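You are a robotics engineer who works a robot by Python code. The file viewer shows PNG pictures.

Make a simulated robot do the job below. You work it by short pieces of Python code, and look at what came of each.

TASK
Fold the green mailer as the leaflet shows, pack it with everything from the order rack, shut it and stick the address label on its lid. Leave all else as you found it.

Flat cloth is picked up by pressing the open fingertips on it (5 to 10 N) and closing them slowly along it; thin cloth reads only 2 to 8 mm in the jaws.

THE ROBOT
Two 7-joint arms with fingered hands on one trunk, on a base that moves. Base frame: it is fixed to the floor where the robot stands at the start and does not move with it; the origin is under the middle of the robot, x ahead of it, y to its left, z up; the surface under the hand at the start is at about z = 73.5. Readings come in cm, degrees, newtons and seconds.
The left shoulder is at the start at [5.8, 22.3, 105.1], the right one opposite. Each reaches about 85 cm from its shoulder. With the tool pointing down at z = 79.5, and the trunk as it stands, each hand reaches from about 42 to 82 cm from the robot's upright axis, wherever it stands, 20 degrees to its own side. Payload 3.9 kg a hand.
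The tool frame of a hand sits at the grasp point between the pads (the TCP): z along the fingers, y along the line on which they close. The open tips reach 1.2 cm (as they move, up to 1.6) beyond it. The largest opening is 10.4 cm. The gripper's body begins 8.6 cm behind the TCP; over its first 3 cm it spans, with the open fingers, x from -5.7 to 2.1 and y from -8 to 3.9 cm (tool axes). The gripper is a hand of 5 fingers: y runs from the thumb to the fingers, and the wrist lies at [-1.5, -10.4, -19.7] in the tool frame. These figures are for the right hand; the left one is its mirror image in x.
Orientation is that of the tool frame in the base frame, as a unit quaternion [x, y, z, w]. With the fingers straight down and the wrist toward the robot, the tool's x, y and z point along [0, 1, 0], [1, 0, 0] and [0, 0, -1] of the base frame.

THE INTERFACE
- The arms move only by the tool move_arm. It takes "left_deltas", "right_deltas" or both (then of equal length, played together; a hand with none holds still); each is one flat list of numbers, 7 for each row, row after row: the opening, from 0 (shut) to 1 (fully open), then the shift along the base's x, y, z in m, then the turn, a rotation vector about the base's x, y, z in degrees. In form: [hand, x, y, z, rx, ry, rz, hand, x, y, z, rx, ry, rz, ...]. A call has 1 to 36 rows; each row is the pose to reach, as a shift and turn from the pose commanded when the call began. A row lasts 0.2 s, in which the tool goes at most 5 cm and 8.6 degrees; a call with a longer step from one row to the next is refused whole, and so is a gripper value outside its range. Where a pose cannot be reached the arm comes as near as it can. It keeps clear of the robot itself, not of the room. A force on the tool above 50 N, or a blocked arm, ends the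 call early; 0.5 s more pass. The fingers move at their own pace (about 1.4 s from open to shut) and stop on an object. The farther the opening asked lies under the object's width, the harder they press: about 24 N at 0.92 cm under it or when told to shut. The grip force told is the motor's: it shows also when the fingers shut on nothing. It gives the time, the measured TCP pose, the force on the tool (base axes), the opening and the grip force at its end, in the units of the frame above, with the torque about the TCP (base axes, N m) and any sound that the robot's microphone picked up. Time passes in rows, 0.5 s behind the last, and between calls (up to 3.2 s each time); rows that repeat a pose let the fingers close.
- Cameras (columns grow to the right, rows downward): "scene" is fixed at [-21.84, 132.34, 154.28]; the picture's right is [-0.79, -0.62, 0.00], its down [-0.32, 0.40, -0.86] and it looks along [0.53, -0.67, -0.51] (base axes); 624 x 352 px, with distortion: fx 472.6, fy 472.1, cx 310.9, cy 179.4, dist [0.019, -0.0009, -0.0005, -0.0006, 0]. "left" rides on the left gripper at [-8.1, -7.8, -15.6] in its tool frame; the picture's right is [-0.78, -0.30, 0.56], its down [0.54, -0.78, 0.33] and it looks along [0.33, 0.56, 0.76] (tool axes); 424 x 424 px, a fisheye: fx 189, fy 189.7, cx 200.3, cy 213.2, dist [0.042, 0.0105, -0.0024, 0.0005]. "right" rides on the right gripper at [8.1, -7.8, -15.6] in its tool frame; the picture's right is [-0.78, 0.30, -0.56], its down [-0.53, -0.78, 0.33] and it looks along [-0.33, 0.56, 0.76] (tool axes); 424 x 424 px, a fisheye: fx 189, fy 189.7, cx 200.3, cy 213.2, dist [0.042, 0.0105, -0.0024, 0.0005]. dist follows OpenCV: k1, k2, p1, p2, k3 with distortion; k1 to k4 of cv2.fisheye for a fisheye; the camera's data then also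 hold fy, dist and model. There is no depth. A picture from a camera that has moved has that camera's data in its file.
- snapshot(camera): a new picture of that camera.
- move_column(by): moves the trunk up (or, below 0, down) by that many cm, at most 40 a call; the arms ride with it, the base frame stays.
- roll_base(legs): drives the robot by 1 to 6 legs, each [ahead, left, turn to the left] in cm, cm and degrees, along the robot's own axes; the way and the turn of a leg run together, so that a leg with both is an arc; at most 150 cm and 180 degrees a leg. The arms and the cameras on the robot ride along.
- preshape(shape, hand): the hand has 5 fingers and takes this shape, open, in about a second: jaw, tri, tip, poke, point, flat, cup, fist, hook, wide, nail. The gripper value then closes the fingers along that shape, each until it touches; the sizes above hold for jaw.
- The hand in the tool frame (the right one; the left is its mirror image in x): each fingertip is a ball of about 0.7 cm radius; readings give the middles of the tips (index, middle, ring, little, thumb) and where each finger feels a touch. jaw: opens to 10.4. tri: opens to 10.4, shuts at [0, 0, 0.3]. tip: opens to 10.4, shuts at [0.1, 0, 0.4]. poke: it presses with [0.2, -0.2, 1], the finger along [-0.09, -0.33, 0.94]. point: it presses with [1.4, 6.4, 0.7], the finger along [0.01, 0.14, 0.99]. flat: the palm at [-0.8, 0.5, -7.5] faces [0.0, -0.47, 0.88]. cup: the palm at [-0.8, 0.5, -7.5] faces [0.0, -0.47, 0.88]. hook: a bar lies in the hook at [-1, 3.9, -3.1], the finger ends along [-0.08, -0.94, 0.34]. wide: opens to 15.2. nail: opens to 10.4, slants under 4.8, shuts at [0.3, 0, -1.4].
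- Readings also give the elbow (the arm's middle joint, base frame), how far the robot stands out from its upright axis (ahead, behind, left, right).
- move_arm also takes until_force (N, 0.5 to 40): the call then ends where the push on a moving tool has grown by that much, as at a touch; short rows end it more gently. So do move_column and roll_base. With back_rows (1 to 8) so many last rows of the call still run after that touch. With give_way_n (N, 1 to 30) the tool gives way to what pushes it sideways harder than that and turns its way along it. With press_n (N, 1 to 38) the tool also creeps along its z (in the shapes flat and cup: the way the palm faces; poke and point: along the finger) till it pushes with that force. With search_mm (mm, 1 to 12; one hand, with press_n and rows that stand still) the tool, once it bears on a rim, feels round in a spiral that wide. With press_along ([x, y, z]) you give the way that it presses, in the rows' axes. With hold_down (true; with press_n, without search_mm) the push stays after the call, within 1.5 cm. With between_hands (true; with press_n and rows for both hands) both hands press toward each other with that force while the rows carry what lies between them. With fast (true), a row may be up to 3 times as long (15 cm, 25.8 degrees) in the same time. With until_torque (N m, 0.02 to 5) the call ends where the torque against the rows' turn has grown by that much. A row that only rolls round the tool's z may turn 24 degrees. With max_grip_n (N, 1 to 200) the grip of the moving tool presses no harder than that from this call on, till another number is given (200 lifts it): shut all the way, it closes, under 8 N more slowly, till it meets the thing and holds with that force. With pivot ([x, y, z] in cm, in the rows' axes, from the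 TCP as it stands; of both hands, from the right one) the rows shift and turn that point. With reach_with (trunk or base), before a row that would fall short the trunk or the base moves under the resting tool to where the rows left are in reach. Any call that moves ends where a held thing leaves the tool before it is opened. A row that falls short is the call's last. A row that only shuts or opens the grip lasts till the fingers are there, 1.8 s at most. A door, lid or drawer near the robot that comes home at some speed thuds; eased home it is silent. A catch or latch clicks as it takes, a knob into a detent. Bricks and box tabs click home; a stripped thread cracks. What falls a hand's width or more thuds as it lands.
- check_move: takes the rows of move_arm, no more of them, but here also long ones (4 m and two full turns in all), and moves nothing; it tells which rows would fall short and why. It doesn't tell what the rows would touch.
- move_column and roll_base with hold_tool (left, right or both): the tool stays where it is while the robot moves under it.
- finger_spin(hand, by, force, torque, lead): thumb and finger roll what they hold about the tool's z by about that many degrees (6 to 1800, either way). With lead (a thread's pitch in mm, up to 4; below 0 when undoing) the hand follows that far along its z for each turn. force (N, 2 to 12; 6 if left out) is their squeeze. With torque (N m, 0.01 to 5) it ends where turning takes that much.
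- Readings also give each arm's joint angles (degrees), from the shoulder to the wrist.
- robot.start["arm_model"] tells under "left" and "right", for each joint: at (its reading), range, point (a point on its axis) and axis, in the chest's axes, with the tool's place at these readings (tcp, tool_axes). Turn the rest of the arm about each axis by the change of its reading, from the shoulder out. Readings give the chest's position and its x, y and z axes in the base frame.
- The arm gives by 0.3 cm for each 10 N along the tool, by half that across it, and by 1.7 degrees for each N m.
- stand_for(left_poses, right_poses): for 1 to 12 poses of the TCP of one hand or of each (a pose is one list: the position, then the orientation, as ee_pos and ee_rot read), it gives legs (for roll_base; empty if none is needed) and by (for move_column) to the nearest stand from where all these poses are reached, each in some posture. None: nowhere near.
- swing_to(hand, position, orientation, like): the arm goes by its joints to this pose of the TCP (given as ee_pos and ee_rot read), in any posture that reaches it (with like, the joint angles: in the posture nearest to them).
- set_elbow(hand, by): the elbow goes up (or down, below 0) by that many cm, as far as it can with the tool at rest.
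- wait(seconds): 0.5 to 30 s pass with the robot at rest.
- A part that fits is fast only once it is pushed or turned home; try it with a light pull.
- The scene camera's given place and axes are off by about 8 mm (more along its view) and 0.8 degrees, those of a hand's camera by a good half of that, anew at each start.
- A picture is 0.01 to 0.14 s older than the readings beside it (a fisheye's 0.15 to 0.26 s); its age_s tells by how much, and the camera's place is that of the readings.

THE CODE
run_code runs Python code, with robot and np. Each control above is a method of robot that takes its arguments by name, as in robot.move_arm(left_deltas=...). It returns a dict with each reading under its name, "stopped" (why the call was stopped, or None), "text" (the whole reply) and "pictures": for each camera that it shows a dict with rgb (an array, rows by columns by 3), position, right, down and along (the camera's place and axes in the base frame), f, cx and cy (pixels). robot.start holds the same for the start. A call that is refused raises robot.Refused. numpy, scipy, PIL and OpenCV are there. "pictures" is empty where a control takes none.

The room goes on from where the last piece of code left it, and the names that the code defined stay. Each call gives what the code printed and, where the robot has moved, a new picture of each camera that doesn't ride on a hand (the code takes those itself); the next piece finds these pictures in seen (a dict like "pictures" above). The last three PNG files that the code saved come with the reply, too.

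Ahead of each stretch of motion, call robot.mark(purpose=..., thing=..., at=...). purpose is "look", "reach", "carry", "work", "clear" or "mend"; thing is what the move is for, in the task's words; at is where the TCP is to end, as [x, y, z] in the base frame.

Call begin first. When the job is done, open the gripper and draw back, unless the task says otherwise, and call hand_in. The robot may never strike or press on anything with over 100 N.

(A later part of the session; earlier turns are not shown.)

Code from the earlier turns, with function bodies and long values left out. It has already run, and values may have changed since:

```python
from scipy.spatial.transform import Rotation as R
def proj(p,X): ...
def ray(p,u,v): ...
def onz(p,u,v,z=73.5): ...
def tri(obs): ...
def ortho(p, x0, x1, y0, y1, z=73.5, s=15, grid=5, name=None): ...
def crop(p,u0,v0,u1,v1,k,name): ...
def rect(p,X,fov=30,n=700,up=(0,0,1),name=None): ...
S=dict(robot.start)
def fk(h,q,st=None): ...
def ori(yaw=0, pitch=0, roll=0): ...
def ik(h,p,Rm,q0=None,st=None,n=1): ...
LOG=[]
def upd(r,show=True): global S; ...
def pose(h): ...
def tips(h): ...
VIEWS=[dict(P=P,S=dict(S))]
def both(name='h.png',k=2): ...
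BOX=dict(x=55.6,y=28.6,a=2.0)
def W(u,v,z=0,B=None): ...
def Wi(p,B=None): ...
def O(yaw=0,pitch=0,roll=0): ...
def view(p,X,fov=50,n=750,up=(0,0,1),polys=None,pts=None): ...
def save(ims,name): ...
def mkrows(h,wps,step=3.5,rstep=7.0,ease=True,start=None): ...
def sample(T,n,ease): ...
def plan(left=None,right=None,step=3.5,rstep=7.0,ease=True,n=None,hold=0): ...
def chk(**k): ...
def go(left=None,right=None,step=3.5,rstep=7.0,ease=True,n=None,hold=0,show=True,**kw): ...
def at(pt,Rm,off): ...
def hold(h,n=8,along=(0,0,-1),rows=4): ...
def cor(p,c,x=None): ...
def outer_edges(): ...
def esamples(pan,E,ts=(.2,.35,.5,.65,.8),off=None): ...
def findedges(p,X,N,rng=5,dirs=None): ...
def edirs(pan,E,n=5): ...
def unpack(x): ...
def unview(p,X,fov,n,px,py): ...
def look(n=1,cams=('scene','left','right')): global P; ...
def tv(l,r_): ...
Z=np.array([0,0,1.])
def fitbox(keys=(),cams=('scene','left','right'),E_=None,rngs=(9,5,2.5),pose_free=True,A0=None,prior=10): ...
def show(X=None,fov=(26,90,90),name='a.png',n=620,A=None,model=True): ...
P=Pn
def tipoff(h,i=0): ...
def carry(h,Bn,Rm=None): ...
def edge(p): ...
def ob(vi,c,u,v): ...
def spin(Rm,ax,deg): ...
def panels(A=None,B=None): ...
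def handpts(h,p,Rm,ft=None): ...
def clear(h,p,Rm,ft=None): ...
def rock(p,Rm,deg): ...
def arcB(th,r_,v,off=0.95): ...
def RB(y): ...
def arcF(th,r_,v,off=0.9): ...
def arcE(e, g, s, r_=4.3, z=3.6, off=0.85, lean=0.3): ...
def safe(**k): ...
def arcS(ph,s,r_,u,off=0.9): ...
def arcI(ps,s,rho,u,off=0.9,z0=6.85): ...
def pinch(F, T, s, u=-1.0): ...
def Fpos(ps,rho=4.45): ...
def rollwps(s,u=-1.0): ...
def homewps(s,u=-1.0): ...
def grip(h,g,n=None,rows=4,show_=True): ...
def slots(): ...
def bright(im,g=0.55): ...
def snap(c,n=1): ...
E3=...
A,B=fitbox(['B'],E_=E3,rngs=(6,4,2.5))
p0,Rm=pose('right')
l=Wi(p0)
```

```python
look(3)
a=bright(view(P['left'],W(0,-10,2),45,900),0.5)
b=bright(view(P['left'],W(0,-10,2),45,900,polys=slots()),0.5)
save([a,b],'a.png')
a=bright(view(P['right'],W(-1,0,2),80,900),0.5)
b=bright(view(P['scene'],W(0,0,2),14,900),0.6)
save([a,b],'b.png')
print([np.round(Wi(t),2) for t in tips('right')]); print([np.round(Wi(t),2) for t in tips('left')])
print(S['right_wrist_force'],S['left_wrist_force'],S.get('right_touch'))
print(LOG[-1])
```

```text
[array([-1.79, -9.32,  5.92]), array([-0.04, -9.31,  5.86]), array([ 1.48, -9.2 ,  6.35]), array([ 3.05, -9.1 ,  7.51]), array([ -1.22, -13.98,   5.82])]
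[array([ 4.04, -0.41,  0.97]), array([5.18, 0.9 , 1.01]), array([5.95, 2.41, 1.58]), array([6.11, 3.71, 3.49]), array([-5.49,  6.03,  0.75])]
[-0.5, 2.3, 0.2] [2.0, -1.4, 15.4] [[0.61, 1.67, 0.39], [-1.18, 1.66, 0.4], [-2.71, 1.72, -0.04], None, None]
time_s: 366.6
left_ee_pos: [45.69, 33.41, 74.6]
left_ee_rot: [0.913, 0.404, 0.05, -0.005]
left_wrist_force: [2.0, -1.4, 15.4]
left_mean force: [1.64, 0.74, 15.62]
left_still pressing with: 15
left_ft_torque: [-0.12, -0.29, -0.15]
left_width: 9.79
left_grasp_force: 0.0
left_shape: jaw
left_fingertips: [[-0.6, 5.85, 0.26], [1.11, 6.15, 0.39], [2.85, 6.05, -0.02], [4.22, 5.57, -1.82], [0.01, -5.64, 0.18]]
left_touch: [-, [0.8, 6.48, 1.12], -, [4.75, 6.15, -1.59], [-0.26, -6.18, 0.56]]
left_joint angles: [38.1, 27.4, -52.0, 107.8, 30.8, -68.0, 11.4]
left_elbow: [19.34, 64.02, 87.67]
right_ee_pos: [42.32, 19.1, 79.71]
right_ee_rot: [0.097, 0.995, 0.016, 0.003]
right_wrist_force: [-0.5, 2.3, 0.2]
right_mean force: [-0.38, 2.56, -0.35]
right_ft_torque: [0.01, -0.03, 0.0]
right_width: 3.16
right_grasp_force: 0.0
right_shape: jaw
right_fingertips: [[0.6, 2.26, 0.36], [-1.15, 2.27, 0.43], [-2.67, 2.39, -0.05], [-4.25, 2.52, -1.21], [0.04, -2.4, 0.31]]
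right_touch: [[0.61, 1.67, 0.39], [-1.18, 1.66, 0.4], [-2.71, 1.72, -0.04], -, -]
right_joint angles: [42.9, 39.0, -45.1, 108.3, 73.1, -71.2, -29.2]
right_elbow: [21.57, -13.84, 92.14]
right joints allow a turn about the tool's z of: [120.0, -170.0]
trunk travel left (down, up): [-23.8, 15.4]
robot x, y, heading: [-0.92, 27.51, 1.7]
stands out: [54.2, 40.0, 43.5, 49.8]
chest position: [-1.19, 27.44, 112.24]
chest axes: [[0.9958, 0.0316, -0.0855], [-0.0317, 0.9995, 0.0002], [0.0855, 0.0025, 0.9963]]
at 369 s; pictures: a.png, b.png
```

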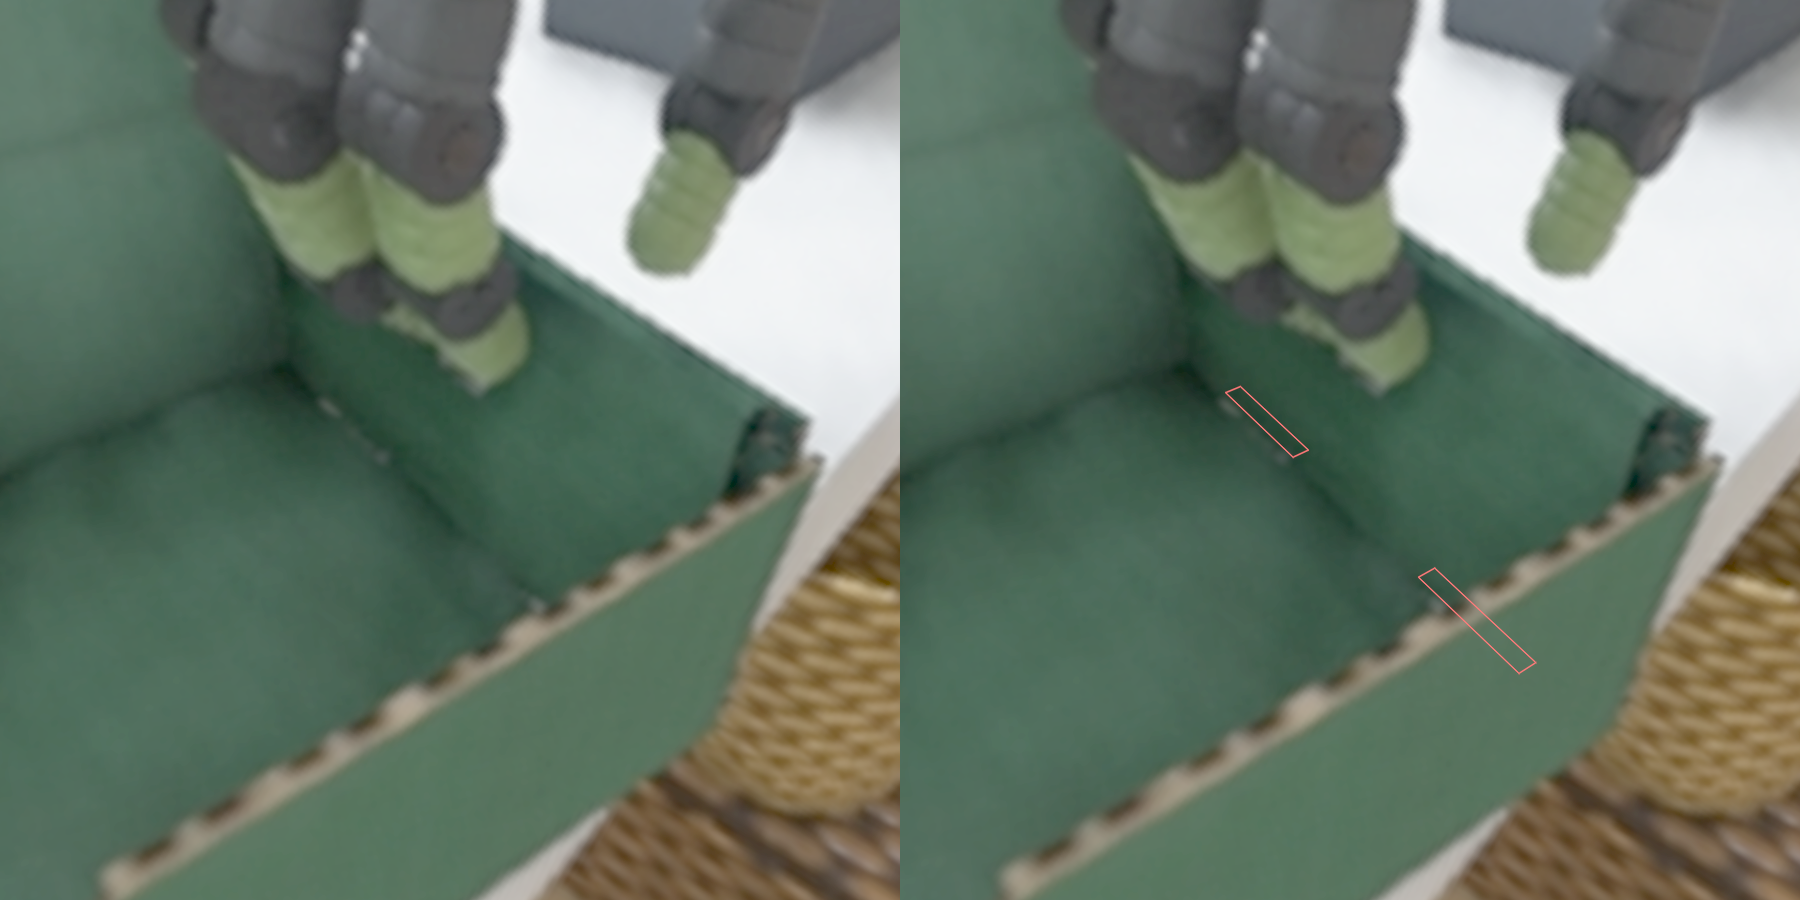

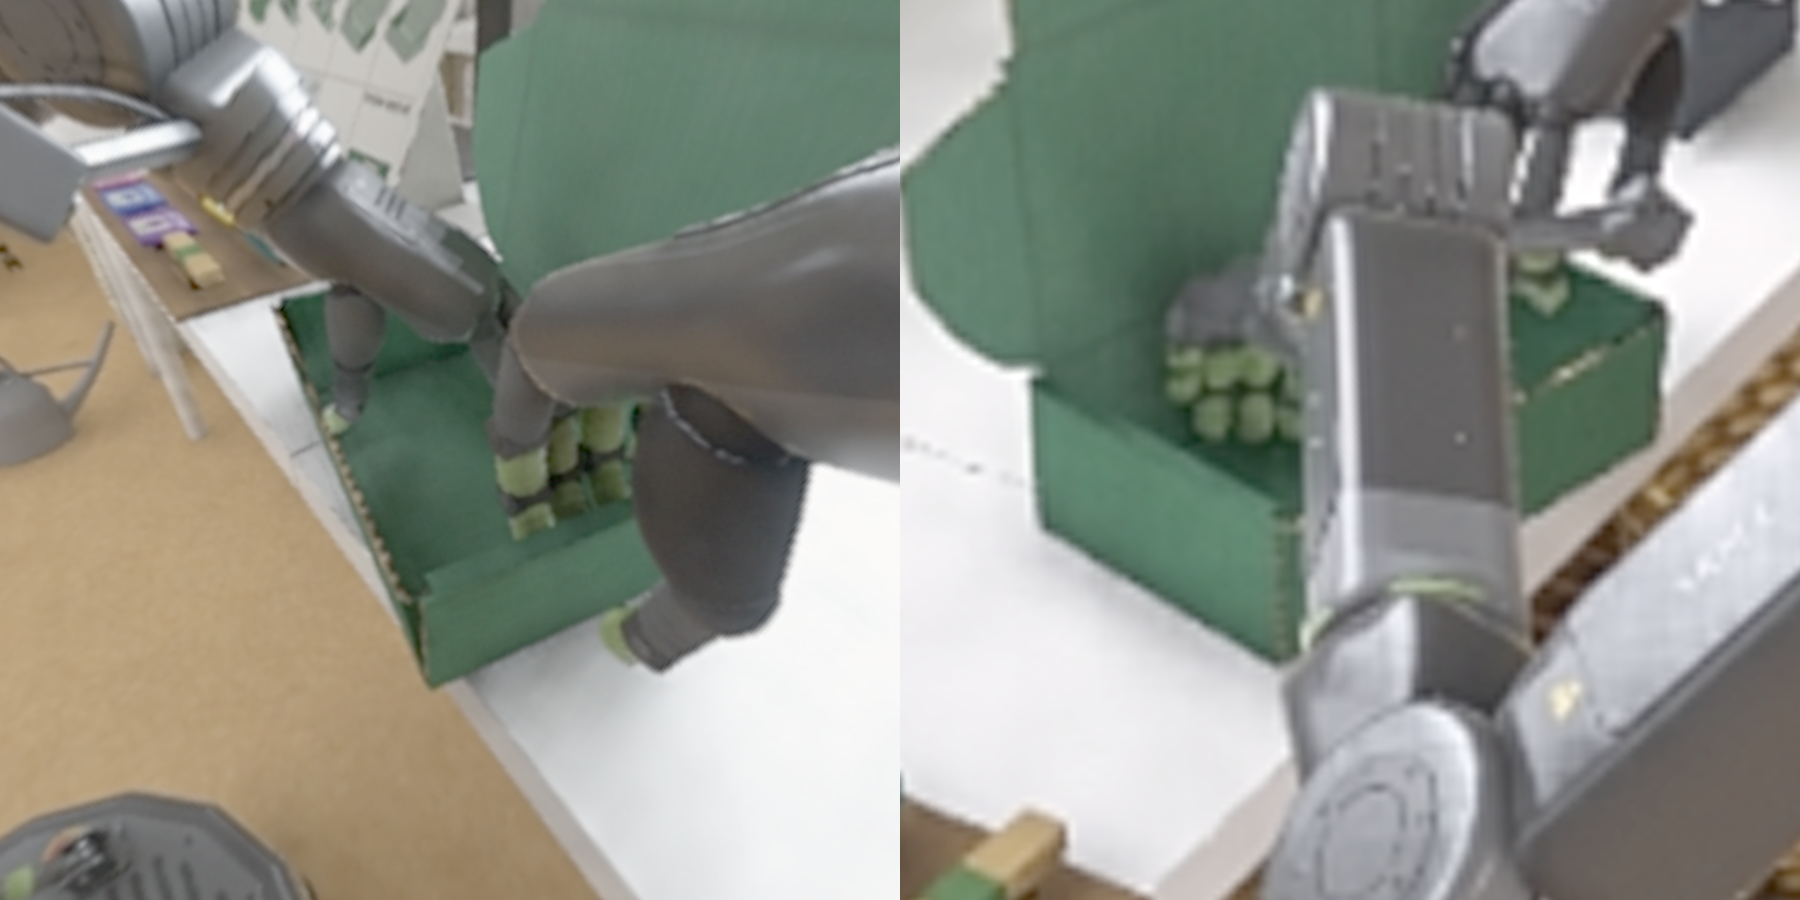

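```python
import re
def brief(t):
    d={}
    for l in t.split('\n'):
        if ':' in l:
            k,v=l.split(':',1); d[k]=v.strip()
    return d
for i,t in enumerate(LOG[-30:]):
    d=brief(t)
    print(i,d.get('time_s'),'L',d.get('left_ee_pos'),d.get('left_wrist_force'),d.get('left_width'),d.get('left_grasp_force'),'| R',d.get('right_ee_pos'),d.get('right_wrist_force'),d.get('right_width'),d.get('right_grasp_force'),'|',d.get('heard',''))
```

```text
0 217.9 L [47.43, 39.12, 77.57] [-0.5, 1.1, 0.8] 0.0 0.0 | R [46.53, 26.62, 74.72] [-1.5, -2.7, 13.4] 9.31 0.0 | 
1 222.0 L [22.56, 48.77, 71.3] [-0.3, -0.8, 0.2] 0.0 0.0 | R [46.56, 26.65, 74.73] [-0.1, -1.6, 11.8] 9.33 0.0 | 
2 224.5 L [22.9, 49.14, 66.66] [0.5, 0.4, -0.3] 0.0 0.1 | R [46.52, 26.66, 74.74] [-0.1, -2.4, 14.2] 9.21 0.1 | 
3 235.5 L [33.96, 43.82, 78.25] [-0.1, 0.0, -0.2] 0.0 0.0 | R [46.75, 26.68, 74.67] [0.8, 0.4, 13.0] 9.2 0.1 | 
4 241.1 L [36.06, 37.76, 76.38] [0.6, 0.9, 1.9] 9.58 0.0 | R [46.76, 26.68, 74.66] [0.6, 1.3, 13.0] 9.2 0.1 | 
5 248.2 L [39.96, 53.44, 82.95] [0.2, 1.3, -0.1] 9.58 0.1 | R [46.6, 26.57, 74.8] [-1.1, -1.6, 13.4] 9.16 0.2 | 
6 251.6 L [41.67, 46.36, 83.25] [-0.4, 1.0, -0.3] 6.47 4.1 | R [46.59, 26.56, 74.79] [-2.3, -2.1, 12.2] 9.12 0.1 | 
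7 258.0 L [43.54, 38.4, 77.29] [0.4, -0.1, 1.6] 4.31 1.3 | R [46.62, 26.59, 74.64] [-1.0, 0.7, 13.3] 9.22 0.0 | 
8 264.1 L [43.36, 39.34, 76.14] [2.2, -6.4, 2.9] 2.59 14.1 | R [46.61, 26.58, 74.63] [-0.1, 2.4, 12.9] 9.17 0.3 | 
9 268.4 L [43.37, 39.26, 76.17] [1.7, -3.4, 5.6] 2.17 24.3 | R [46.6, 26.6, 74.65] [-0.7, 1.2, 13.6] 9.22 0.1 | 
10 273.1 L [43.27, 39.6, 76.26] [-0.5, 2.2, 0.2] 0.8 23.7 | R [46.64, 26.61, 74.64] [-2.5, -0.7, 13.6] 9.25 0.0 | 
11 278.2 L [43.36, 39.63, 76.05] [-1.3, 1.0, 6.9] 0.76 23.9 | R [46.68, 26.55, 74.83] [0.3, 1.1, 12.8] 9.19 0.1 | 
12 290.6 L [43.33, 39.55, 76.2] [0.1, 0.0, 0.0] 3.91 0.1 | R [46.73, 26.55, 74.82] [1.3, -0.4, 12.2] 9.17 0.1 | click, click
13 294.7 L [43.38, 39.49, 76.06] [0.2, -0.6, 0.4] 0.66 11.7 | R [46.46, 26.52, 82.29] [-1.1, -0.2, -0.5] 5.17 0.1 | 
14 298.7 L [47.69, 40.97, 76.34] [0.4, 0.8, -0.3] 0.64 12.5 | R [24.02, 9.53, 71.43] [0.3, -0.5, 0.1] 5.17 0.1 | 
15 301.9 L [46.04, 40.86, 76.19] [0.0, -0.2, -0.8] 0.47 20.2 | R [24.02, 9.54, 71.44] [0.8, -0.8, -0.1] 0.0 0.0 | 
16 304.5 L [46.12, 41.0, 77.29] [-1.3, 0.3, 0.8] 4.06 0.0 | R [24.02, 9.53, 71.44] [-0.2, -1.0, 0.9] 0.0 0.0 | 
17 308.2 L [45.19, 33.7, 75.39] [-0.6, 0.6, 0.3] 9.79 0.0 | R [22.35, 9.41, 66.85] [-0.7, -0.1, -0.2] 0.0 0.0 | 
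18 309.5 L [45.37, 33.55, 75.27] [-0.4, 0.0, -0.6] 9.89 0.1 | R [22.35, 9.41, 66.84] [0.1, 0.3, 0.1] 0.0 0.1 | 
19 310.7 L [45.34, 33.54, 74.8] [-3.8, 0.6, 10.2] 9.96 0.0 | R [22.31, 9.42, 66.84] [0.1, -0.5, 0.7] 0.0 0.0 | 
20 320.8 L [45.44, 33.61, 74.84] [-1.1, 0.7, 15.6] 9.91 0.1 | R [34.14, 13.64, 78.3] [0.2, -0.2, -0.5] 9.58 0.0 | 
21 325.4 L [45.41, 33.6, 74.85] [-1.6, 0.6, 15.0] 9.84 0.0 | R [36.44, 19.43, 76.29] [1.1, -0.3, 2.2] 0.0 0.1 | 
22 328.0 L [45.46, 33.35, 74.72] [-1.6, 1.5, 15.8] 9.89 0.1 | R [39.39, 7.79, 83.43] [-0.2, -0.8, 0.2] 0.0 0.0 | 
23 330.2 L [45.46, 33.39, 74.71] [-2.4, 1.5, 14.9] 9.89 0.1 | R [40.63, 12.3, 83.18] [-0.4, -0.4, -0.4] 6.83 0.1 | 
24 337.0 L [45.47, 33.38, 74.55] [-2.1, 1.3, 16.6] 9.74 0.0 | R [42.7, 20.82, 76.62] [-0.5, -2.1, 1.7] 3.0 9.9 | 
25 341.9 L [45.57, 33.45, 74.66] [0.6, 1.2, 16.8] 9.76 0.0 | R [42.5, 20.25, 76.48] [-0.4, -0.3, -4.2] 0.77 24.6 | 
26 346.0 L [45.53, 33.48, 74.63] [2.4, 0.5, 14.7] 9.78 0.1 | R [42.51, 20.24, 76.16] [-1.6, -0.7, 6.7] 0.72 23.8 | 
27 350.1 L [45.65, 33.46, 74.65] [0.4, 1.9, 14.9] 9.74 0.1 | R [42.53, 20.31, 76.12] [0.0, -0.2, 0.2] 3.27 0.1 | 
28 364.3 L [45.68, 33.46, 74.62] [-0.3, 1.8, 14.1] 9.79 0.0 | R [42.39, 20.09, 79.79] [0.3, -0.1, -0.1] 3.27 0.0 | 
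29 366.6 L [45.69, 33.41, 74.6] [2.0, -1.4, 15.4] 9.79 0.0 | R [42.32, 19.1, 79.71] [-0.5, 2.3, 0.2] 3.16 0.0 |
at 369 s; pictures: none, as the robot has not moved
```

```python
import ast
for i,h in [(9,'left'),(10,'left'),(11,'left'),(13,'left'),(14,'left'),(15,'left'),(24,'right'),(25,'right'),(26,'right')]:
    d=brief(LOG[-30:][i])
    Rm=R.from_quat(ast.literal_eval(d[h+'_ee_rot'])).as_matrix()
    print(i,h,d[h+'_width'],d[h+'_grasp_force'],'z',np.round(Rm[:,2],2),'y',np.round(Rm[:,1],2)); print('   tips',d[h+'_fingertips']); print('   touch',d.get(h+'_touch'))
print(LOG[-30:][12])
look(5)
a=bright(view(P['left'],W(3.5,-10,0.5),14,900),0.45)
b=bright(view(P['left'],W(-4.5,-10,4),22,900),0.5)
save([a,b],'a.png')
```

```text
9 left 2.17 24.3 z [-0.    0.01 -1.  ] y [ 0.25 -0.97 -0.01]
   tips [[-0.55, 1.7, 0.3], [1.08, 1.82, 0.3], [2.74, 1.82, -0.08], [4.25, 1.62, -1.19], [0.08, -1.36, 0.15]]
   touch [[-0.66, 1.22, 0.41], [1.09, 1.4, 0.29], [2.75, 1.22, 0.07], -, [0.02, -0.79, 0.08]]
10 left 0.8 23.7 z [-0.01  0.02 -1.  ] y [ 0.25 -0.97 -0.02]
   tips [[-0.56, 1.02, 0.29], [1.04, 0.96, 0.27], [2.69, 1.17, -0.08], [4.31, 0.98, -1.17], [0.01, -0.99, 0.23]]
   touch [[-0.62, 0.55, 0.25], [1.08, 0.54, 0.37], -, [4.33, 0.51, -1.23], [-0.05, -0.47, 0.15]]
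11 left 0.76 23.9 z [-0.01  0.01 -1.  ] y [ 0.24 -0.97 -0.01]
   tips [[-0.65, 0.9, 0.34], [1.05, 1.06, 0.19], [2.67, 0.98, -0.11], [4.46, 0.92, -1.18], [0.01, -0.99, 0.23]]
   touch [[-0.54, 0.45, 0.28], [1.09, 0.5, 0.19], [2.73, 0.63, -0.16], [4.37, 0.42, -1.28], [0.05, -0.53, 0.21]]
13 left 0.66 11.7 z [-0.01  0.01 -1.  ] y [ 0.24 -0.97 -0.01]
   tips [[-0.55, 0.86, 0.46], [1.13, 0.78, 0.23], [2.7, 0.65, 0.12], [4.17, 0.56, -1.21], [-0.02, -1.12, 0.17]]
   touch [[-0.59, 0.35, 0.39], [1.1, 0.38, 0.34], [2.78, 0.05, 0.07], -, [-0.02, -0.63, 0.23]]
14 left 0.64 12.5 z [-0.    0.02 -1.  ] y [-0.18 -0.98 -0.02]
   tips [[-0.55, 0.86, 0.46], [1.13, 0.78, 0.23], [2.75, 0.58, 0.05], [4.17, 0.56, -1.21], [-0.02, -1.12, 0.17]]
   touch [[-0.63, 0.33, 0.44], [0.92, 0.22, 0.42], [2.66, 0.05, 0.02], -, [0.16, -0.57, 0.21]]
15 left 0.47 20.2 z [ 0.    0.02 -1.  ] y [-0.3  -0.95 -0.02]
   tips [[-0.43, 0.71, 0.37], [1.19, 0.71, 0.39], [2.75, 0.58, 0.05], [4.33, 0.46, -1.24], [0.13, -1.2, 0.21]]
   touch [[-0.49, 0.46, 0.35], [1.03, 0.23, 0.33], [2.62, 0.11, -0.03], [4.24, -0.15, -1.29], [0.08, -0.59, 0.2]]
24 right 3.0 9.9 z [ 0.02  0.11 -0.99] y [0.21 0.97 0.12]
   tips [[0.57, 2.09, 0.39], [-1.18, 2.17, 0.24], [-2.74, 2.77, -0.08], [-4.29, 2.26, -1.21], [-0.04, -1.95, 0.26]]
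   touch [[0.58, 1.57, 0.49], [-1.13, 1.54, 0.5], -, -, [0.05, -1.35, 0.21]]
25 right 0.77 24.6 z [ 0.01  0.04 -1.  ] y [0.19 0.98 0.04]
   tips [[0.53, 0.98, 0.25], [-1.18, 1.07, 0.23], [-2.81, 1.09, -0.04], [-4.33, 1.15, -1.19], [0.03, -0.9, 0.2]]
   touch [[0.56, 0.62, 0.35], [-1.17, 0.59, 0.28], [-2.76, 0.64, -0.18], [-4.25, 0.6, -1.18], [-0.07, -0.39, 0.18]]
26 right 0.72 23.8 z [ 0.01  0.04 -1.  ] y [0.19 0.98 0.04]
   tips [[0.5, 0.89, 0.29], [-1.26, 0.97, 0.23], [-2.81, 1.09, -0.04], [-4.28, 0.95, -1.15], [0.03, -0.9, 0.2]]
   touch [[0.43, 0.55, 0.26], [-1.26, 0.53, 0.19], [-2.78, 0.54, -0.13], [-4.28, 0.59, -1.36], [-0.08, -0.37, 0.23]]
time_s: 290.6
left_ee_pos: [43.33, 39.55, 76.2]
left_ee_rot: [0.992, 0.123, -0.003, -0.007]
left_wrist_force: [0.1, 0.0, 0.0]
left_mean force: [0.19, 0.01, 0.04]
left_ft_torque: [-0.02, 0.02, 0.01]
left_width: 3.91
left_grasp_force: 0.1
left_shape: jaw
left_fingertips: [[-0.6, 2.84, 0.41], [1.09, 2.81, 0.45], [2.57, 2.94, 0.0], [4.2, 3.01, -1.26], [0.16, -2.86, 0.29]]
left_joint angles: [42.6, 36.6, -46.2, 101.2, 71.7, -71.7, -34.5]
left_elbow: [19.25, 68.71, 91.33]
right_ee_pos: [46.73, 26.55, 74.82]
right_ee_rot: [0.245, 0.968, -0.003, 0.049]
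right_wrist_force: [1.3, -0.4, 12.2]
right_mean force: [0.74, -0.77, 12.8]
right_still pressing with: 13
right_ft_torque: [0.01, -0.08, 0.08]
right_width: 9.17
right_grasp_force: 0.1
right_shape: jaw
right_fingertips: [[0.64, 5.87, 0.39], [-1.1, 5.96, 0.4], [-2.68, 5.77, -0.06], [-4.2, 5.46, -1.8], [0.16, -5.66, 0.06]]
right_touch: [-, [-0.64, 6.19, 1.13], -, -, [0.42, -6.3, 0.71]]
right_joint angles: [36.8, 20.5, -44.1, 101.1, 40.8, -70.4, -13.4]
right_elbow: [21.47, -4.53, 86.21]
left joints allow a turn about the tool's z of: [160.0, -130.0]
trunk travel left (down, up): [-23.7, 15.4]
robot x, y, heading: [-0.92, 27.5, 1.7]
stands out: [54.4, 40.0, 48.7, 39.9]
chest position: [-1.11, 27.41, 112.09]
chest axes: [[0.9957, 0.0315, -0.0866], [-0.0317, 0.9995, -0.0004], [0.0866, 0.0032, 0.9962]]
heard: click, click
at 369 s; pictures: a.png
```

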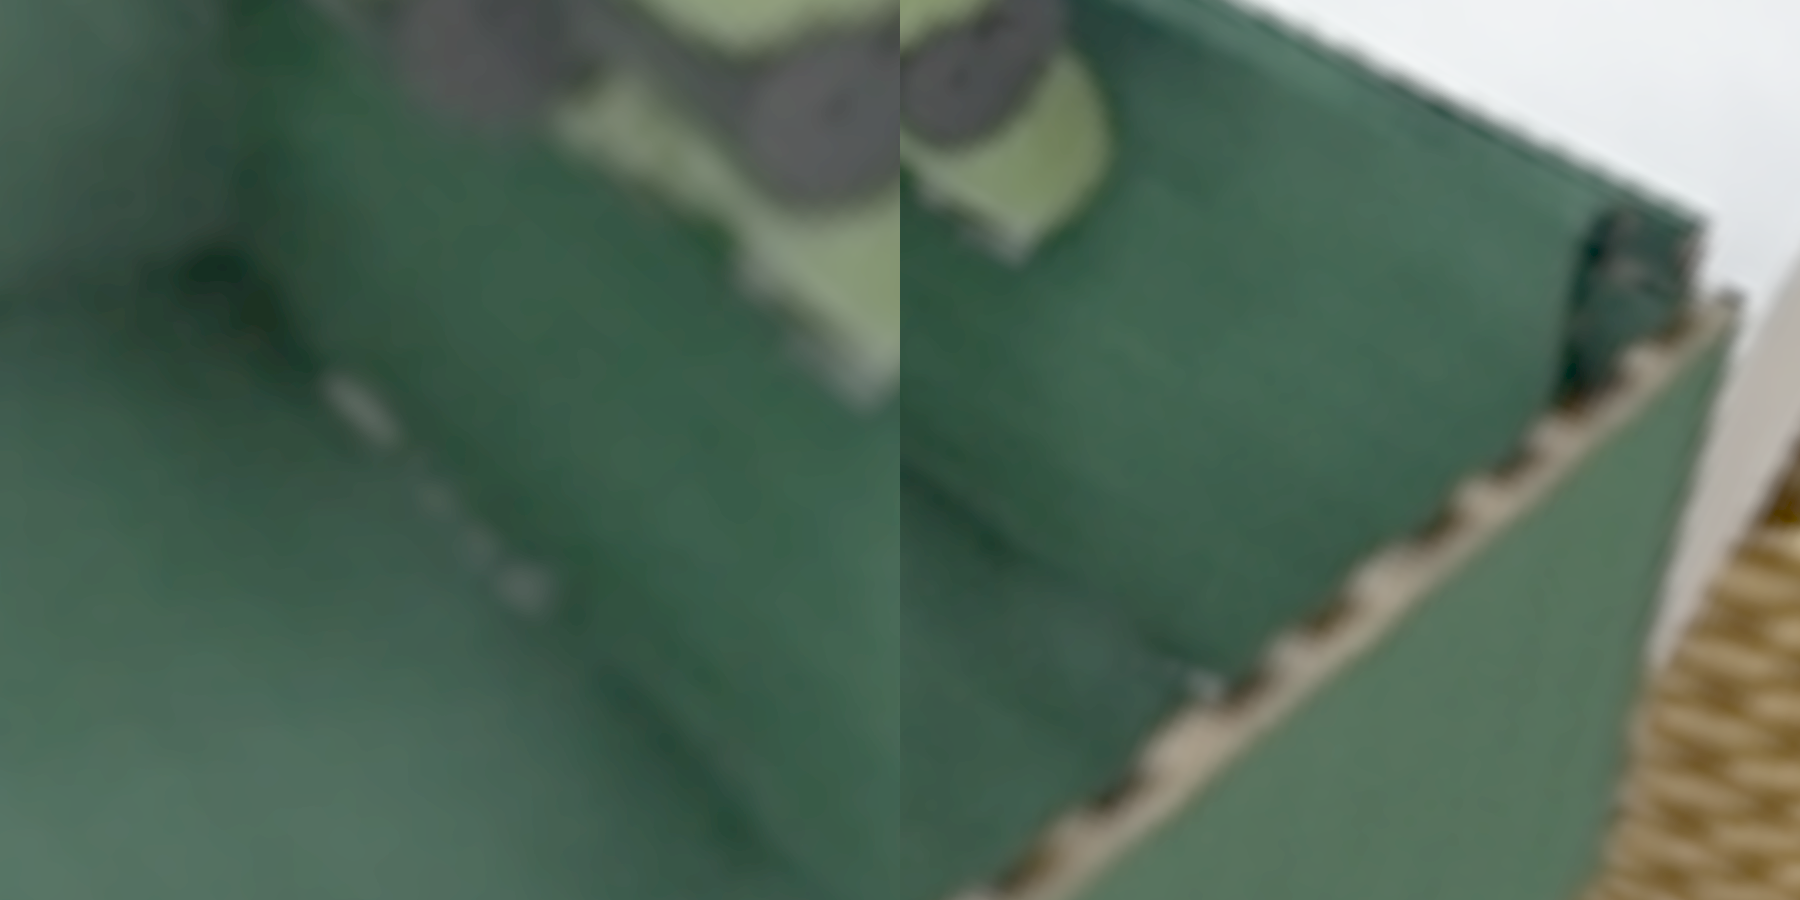

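```python
Ra=O(90,0); th=np.array([0,-0.47,0.3])
c=W(-1.2,-10.72,6.0)
p1=at(c,Ra,th); Rb=O(90,16); p2=at(c,Rb,th)
print(np.round(Wi(p1),2),np.round(Wi(p2),2))
robot.mark(purpose='mend',thing='right side wall of the green mailer',at=[float(x) for x in p2])
r=safe(right=[(p1,Ra,0.0)],n=4,hold=3,max_grip_n=24)
print(r['right_touch'],np.round(Wi(pose('right')[0]),2))
```

```text
[ -1.2  -10.25   6.3 ] [ -1.2  -10.35   6.42]
t 371.4 stopped: None
  left [45.58 33.39 74.68] F [0.8, 0.2, 14.5] w 9.96 g 0.1 jaw q [38, 27, -52, 108, 30, -68, 12]
  right [42.47 20.05 79.85] F [-1.0, -5.5, 2.0] w 1.31 g 23.8 jaw q [45, 37, -47, 107, 71, -73, -27]
  extra {'left_mean force': [1.49, 0.2, 14.77], 'left_still pressing with': 15, 'left_touch': [None, [0.74, 6.13, 1.22], [3.17, 6.75, -0.21], [4.65, 6.09, -1.55], [-0.2, -6.52, 0.32]], 'right_mean force': [-2.39, -4.96, 2.2], 'right_touch': [[0.75, 0.79, 0.34], [-1.03, 0.83, 0.29], [-2.87, 0.82, -0.13], None, [0.24, -0.11, 0.01]], "right joints allow a turn about the tool's z of": [100.0, -170.0]}
[[0.75, 0.79, 0.34], [-1.03, 0.83, 0.29], [-2.87, 0.82, -0.13], None, [0.24, -0.11, 0.01]] [ -1.23 -10.63   6.35]
at 371 s; pictures: scene
```

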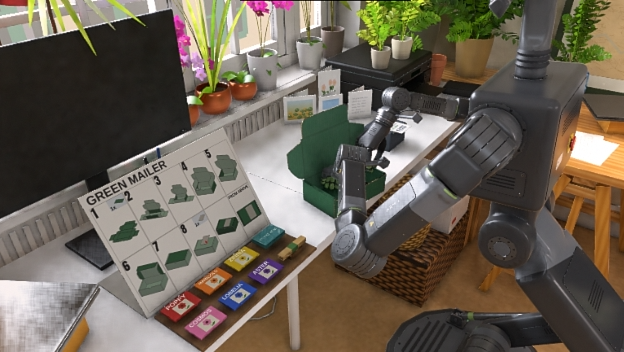

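```python
p,Ra=pose('right'); th=np.array([0.1,-0.15,0.1]); c=p+Ra@th
Uv=W(1,0,0)-W(0,0,0); Vv=W(0,1,0)-W(0,0,0)
Rb=R.from_rotvec(Uv*np.radians(16)).as_matrix()@Ra
print(np.round(Rb[:,2],2),np.round(O(90,16)[:,2],2))
p2=at(c-0.25*Vv+0.08*Z,Rb,th)
r=safe(right=[(p2,Rb,0.0)],n=5,hold=2)
print(r['right_touch'],np.round(Wi(pose('right')[0]),2))
look(3)
a=bright(view(P['left'],W(0,-10,2),45,900),0.5)
b=bright(view(P['right'],W(-1,-10,4),45,900),0.5)
save([a,b],'a.png')
```

```text
[ 0.06  0.28 -0.96] [ 0.05  0.27 -0.96]
t 373.3 stopped: None
  left [45.52 33.41 74.72] F [-3.2, 0.8, 17.6] w 10.0 g 0.1 jaw q [38, 28, -52, 108, 30, -68, 12]
  right [42.48 19.95 79.81] F [2.3, 0.1, 1.0] w 1.22 g 24.2 jaw q [34, 41, -39, 107, 83, -60, -41]
  extra {'left_mean force': [-2.61, 0.5, 15.85], 'left_still pressing with': 15, 'left_touch': [None, [0.64, 6.24, 1.22], None, [4.64, 6.27, -1.65], [-0.05, -6.42, 0.42]], 'right_mean force': [0.94, 0.02, -0.41], 'right_touch': [[0.72, 0.92, 0.28], [-1.07, 0.88, 0.24], [-2.8, 1.12, -0.07], None, [0.23, 0.0, 0.13]], "right joints allow a turn about the tool's z of": [120.0, -160.0]}
[[0.72, 0.92, 0.28], [-1.07, 0.88, 0.24], [-2.8, 1.12, -0.07], None, [0.23, 0.0, 0.13]] [ -1.2  -10.73   6.31]
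at 373 s; pictures: scene, a.png
```

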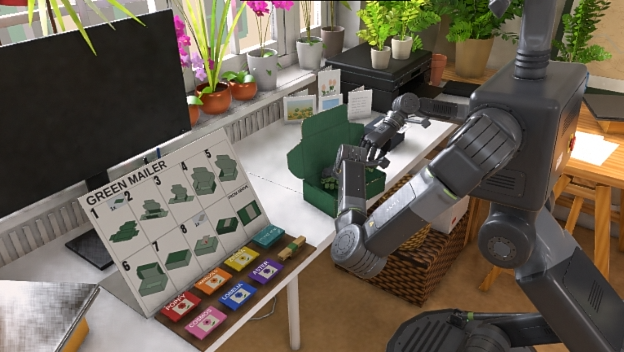

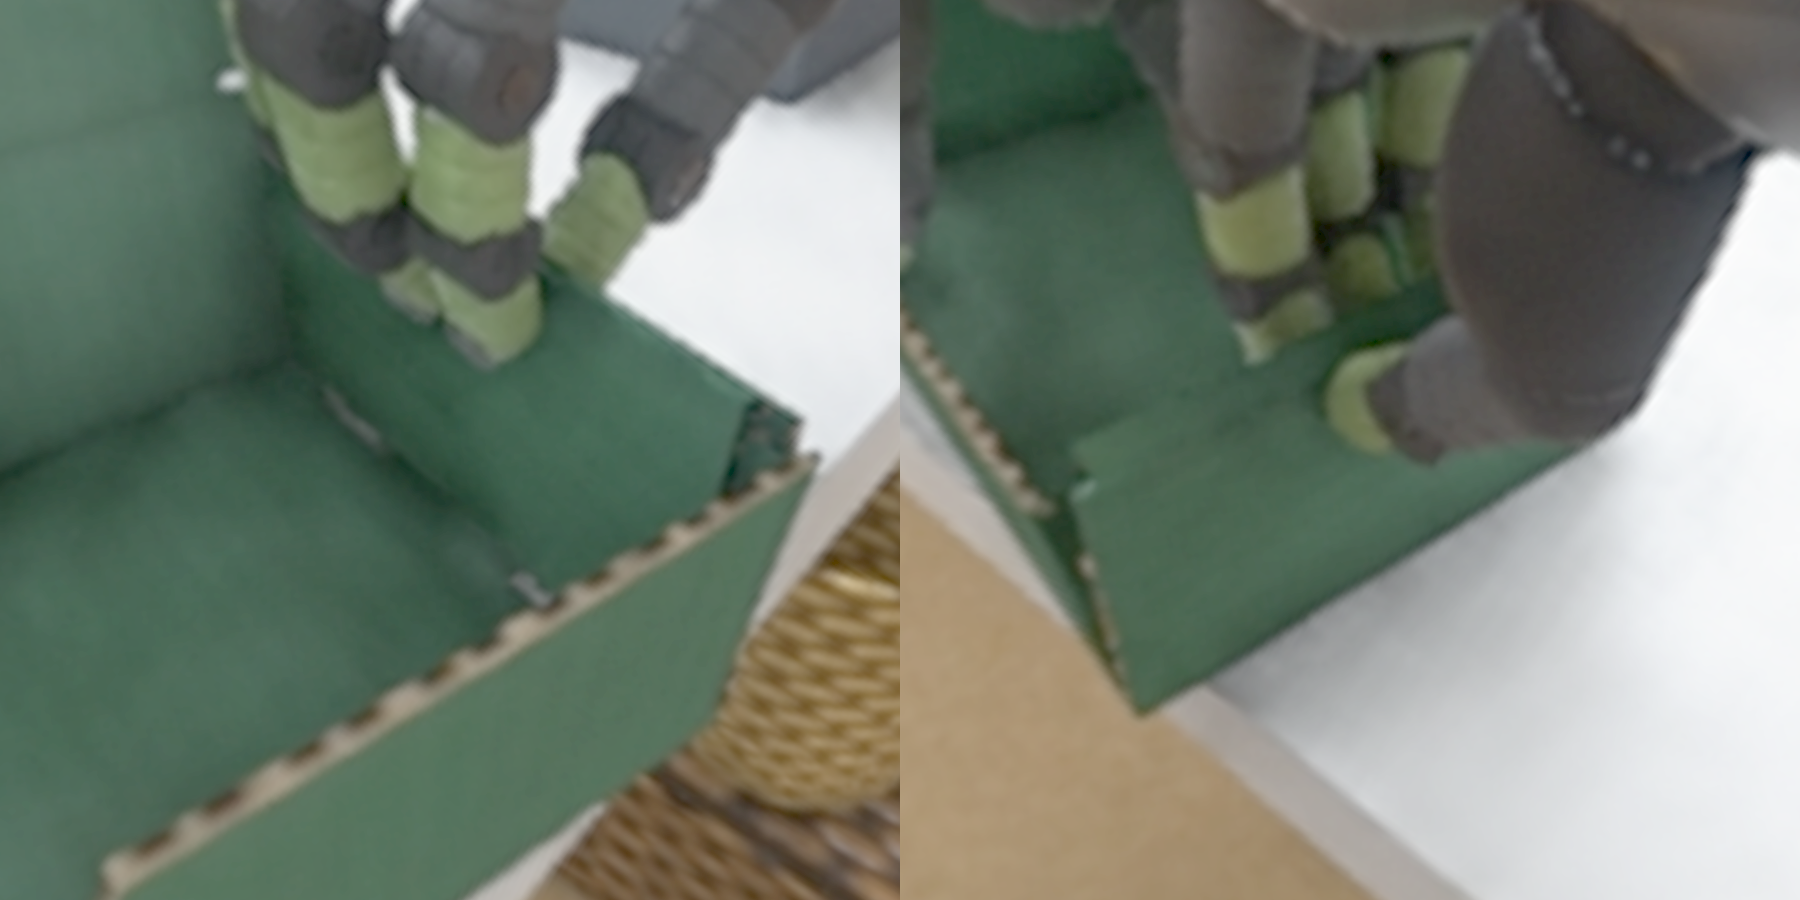

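```python
r=grip('right',0.0,n=7,rows=3)
look(3)
a=bright(view(P['left'],W(0,-10,2),45,900),0.5)
b=bright(view(P['right'],W(-1,-10,4),45,900),0.5)
save([a,b],'a.png')
```

```text
t 374.4 stopped: None
  left [45.48 33.41 74.71] F [-2.0, 0.9, 14.7] w 10.0 g 0.0 jaw q [38, 27, -52, 108, 30, -68, 12]
  right [42.49 19.84 79.94] F [-0.3, 1.4, -0.2] w 1.18 g 7.2 jaw q [34, 41, -39, 107, 83, -60, -40]
  extra {'left_mean force': [-2.55, 0.96, 15.18], 'left_still pressing with': 15, 'left_touch': [None, [0.67, 6.19, 1.11], None, [4.6, 6.3, -1.56], [-0.02, -6.34, 0.47]], 'right_mean force': [0.76, 0.57, -0.24], 'right_touch': [[0.6, 0.83, 0.33], [-1.06, 0.92, 0.27], [-2.87, 1.06, -0.02], None, [0.07, -0.09, 0.18]], "right joints allow a turn about the tool's z of": [120.0, -160.0]}
at 374 s; pictures: scene, a.png
```

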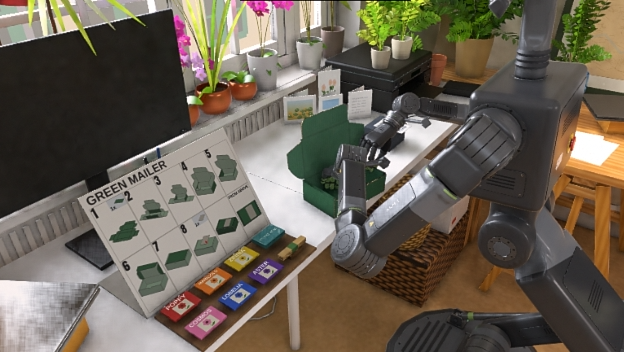

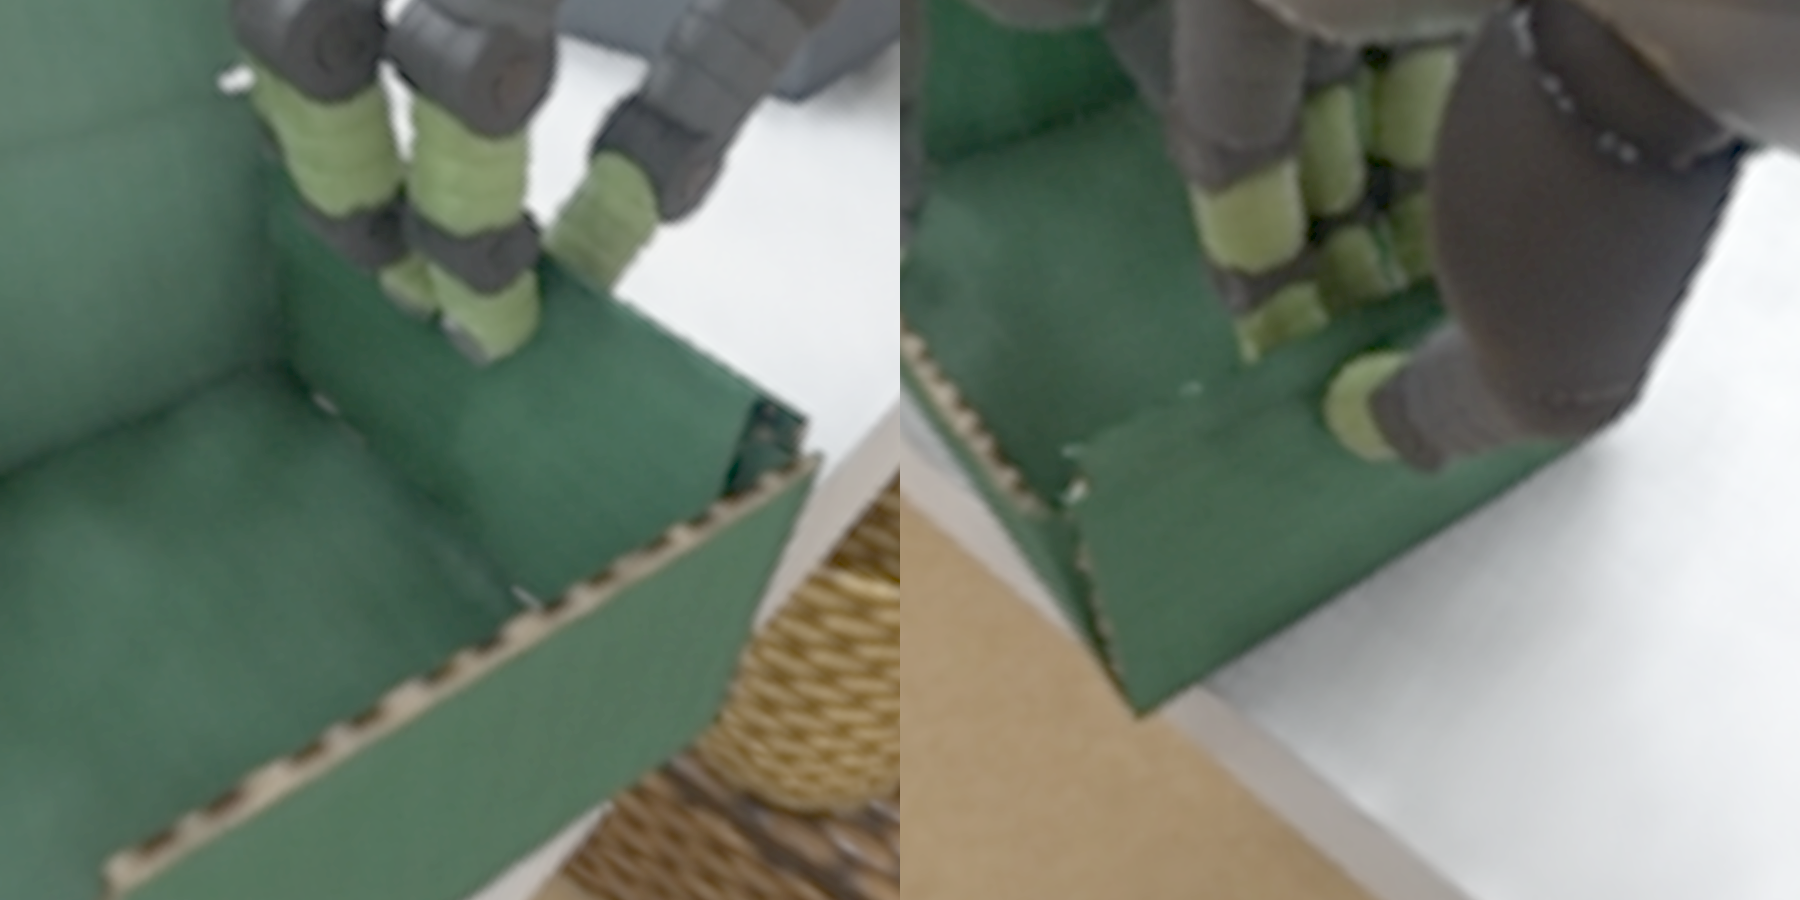

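```python
ts=[(i,v['S']['time_s']) for i,v in enumerate(VIEWS)]; print(ts[-28:])
def lastv(t): return [v for v in VIEWS if abs(v['S']['time_s']-t)<0.06][-1]
ims=[bright(view(lastv(t)['P']['left'],W(1.5,-9.8,0.5),24,600),0.45) for t in (366.6,373.3,374.4)]
save(ims,'a.png')
ims=[]
for t in (273.1,278.2,290.6):
    try:
        v=lastv(t); ims.append(bright(view(v['P']['right'],W(1.5,9.8,0.5,v['BOX']),28,600),0.45))
    except Exception as e: print(t,e)
save(ims,'b.png')
```

```text
[(43, 217.9), (44, 224.5), (45, 235.5), (46, 241.1), (47, 249.2), (48, 258.0), (49, 264.1), (50, 268.4), (51, 273.1), (52, 278.2), (53, 290.6), (54, 299.6), (55, 301.9), (56, 310.7), (57, 320.8), (58, 325.4), (59, 328.9), (60, 337.0), (61, 341.9), (62, 350.1), (63, 350.1), (64, 361.0), (65, 366.6), (66, 366.6), (67, 366.6), (68, 366.6), (69, 373.3), (70, 374.4)]
at 374 s; pictures: a.png, b.png
```

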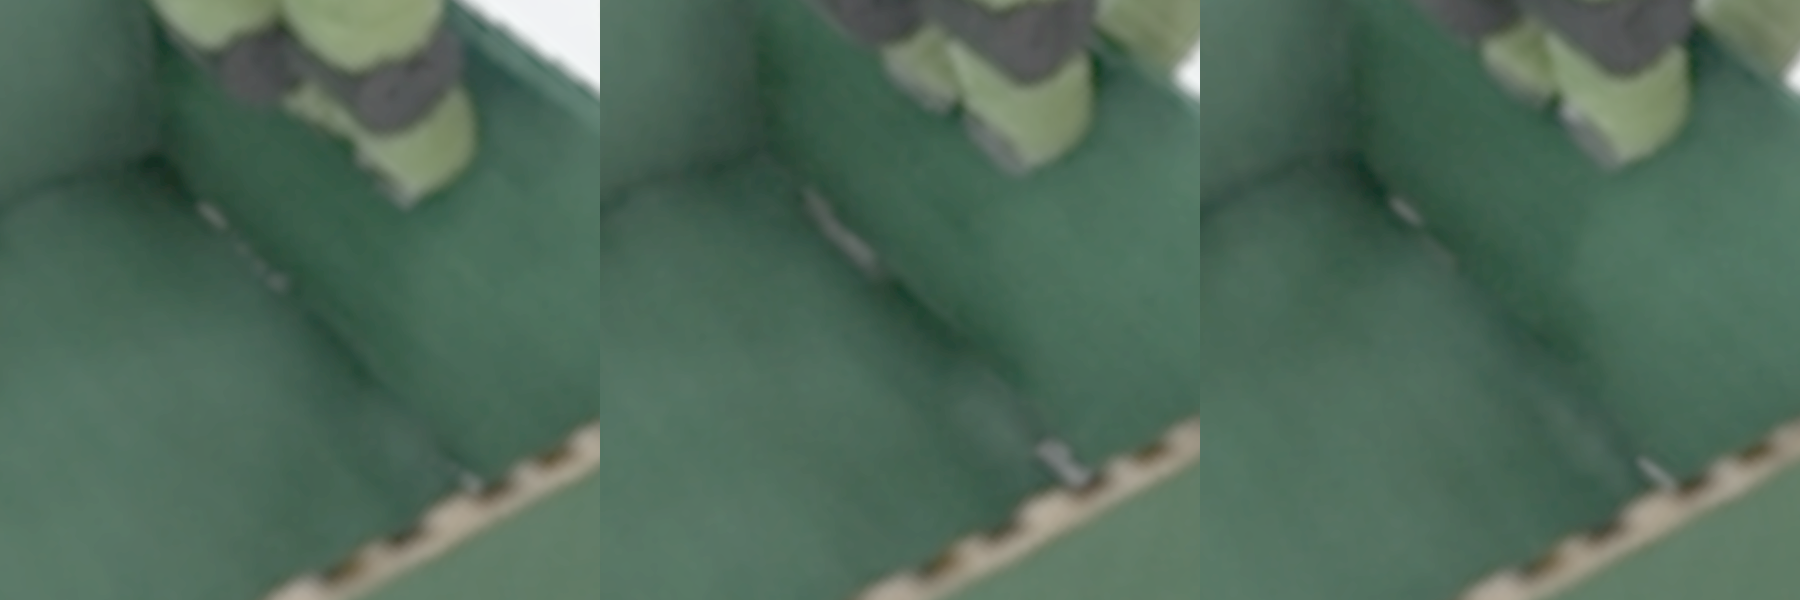

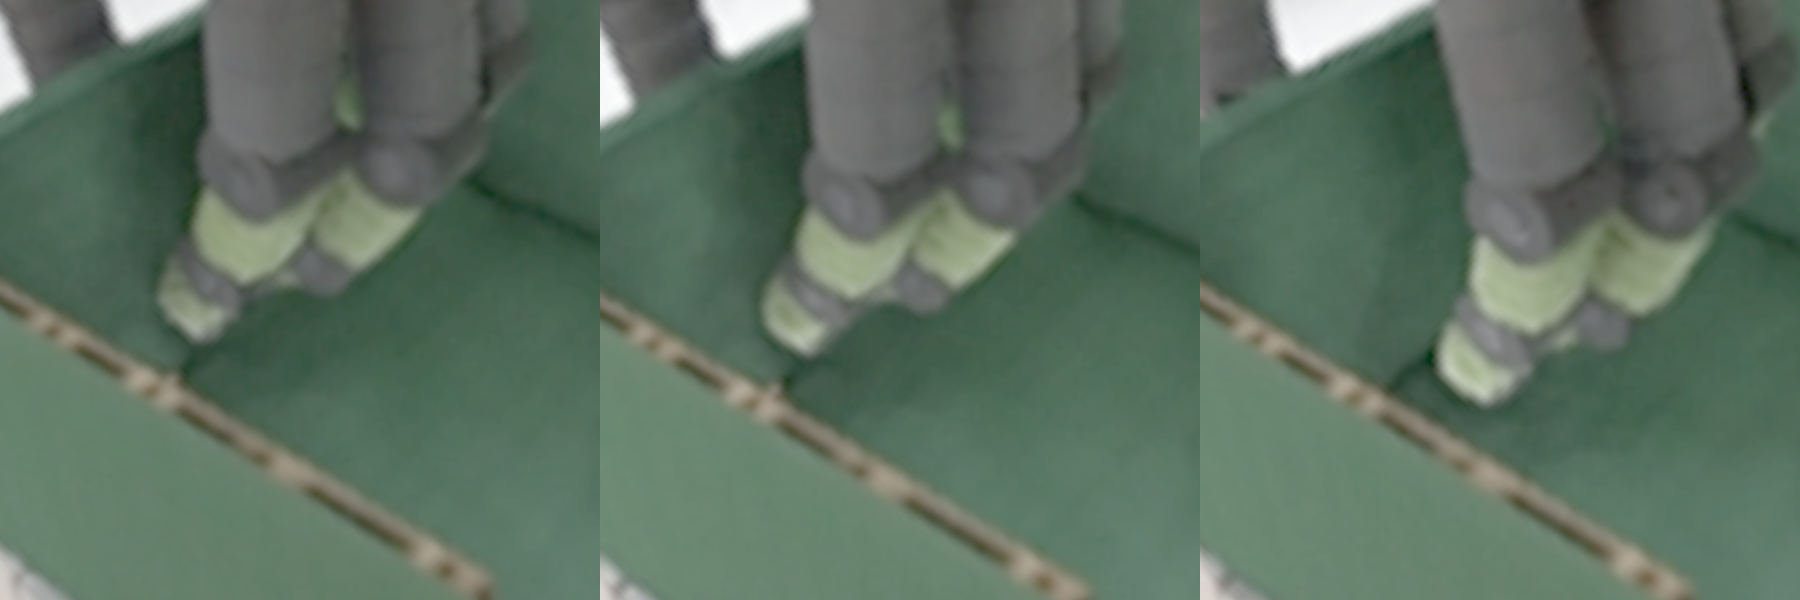

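```python
p,Ra=pose('right'); th=np.array([0.1,-0.1,0.15]); c=p+Ra@th
Rb=R.from_rotvec(Uv*np.radians(-18)).as_matrix()@Ra
p2=at(c-0.15*Z,Rb,th)
r=safe(right=[(p2,Rb,0.0)],n=6,hold=2)
look(3)
ims=[bright(view(P['left'],W(1.5,-9.8,0.5),24,600),0.45),bright(view(P['left'],W(0,-10,2),45,600),0.5),bright(view(P['right'],W(-1,-10,4),45,600),0.5)]
save(ims,'a.png')
```

```text
t 376.5 stopped: None
  left [45.57 33.38 74.67] F [1.4, -2.5, 15.0] w 9.96 g 0.0 jaw q [38, 27, -52, 108, 30, -68, 12]
  right [42.47 20.09 79.99] F [0.2, 1.5, 4.1] w 0.91 g 7.4 jaw q [46, 36, -48, 108, 70, -75, -25]
  extra {'left_mean force': [-0.57, -0.46, 13.97], 'left_still pressing with': 15, 'left_touch': [None, [0.57, 6.12, 1.13], None, [5.01, 5.91, -1.35], [-0.17, -6.44, 0.3]], 'right_mean force': [0.54, 1.83, 4.53], 'right_touch': [[0.62, 0.73, 0.53], [-1.06, 0.71, 0.42], [-2.78, 0.8, 0.09], None, [0.04, -0.2, 0.14]], "right joints allow a turn about the tool's z of": [100.0, -170.0]}
at 376 s; pictures: scene, a.png
```

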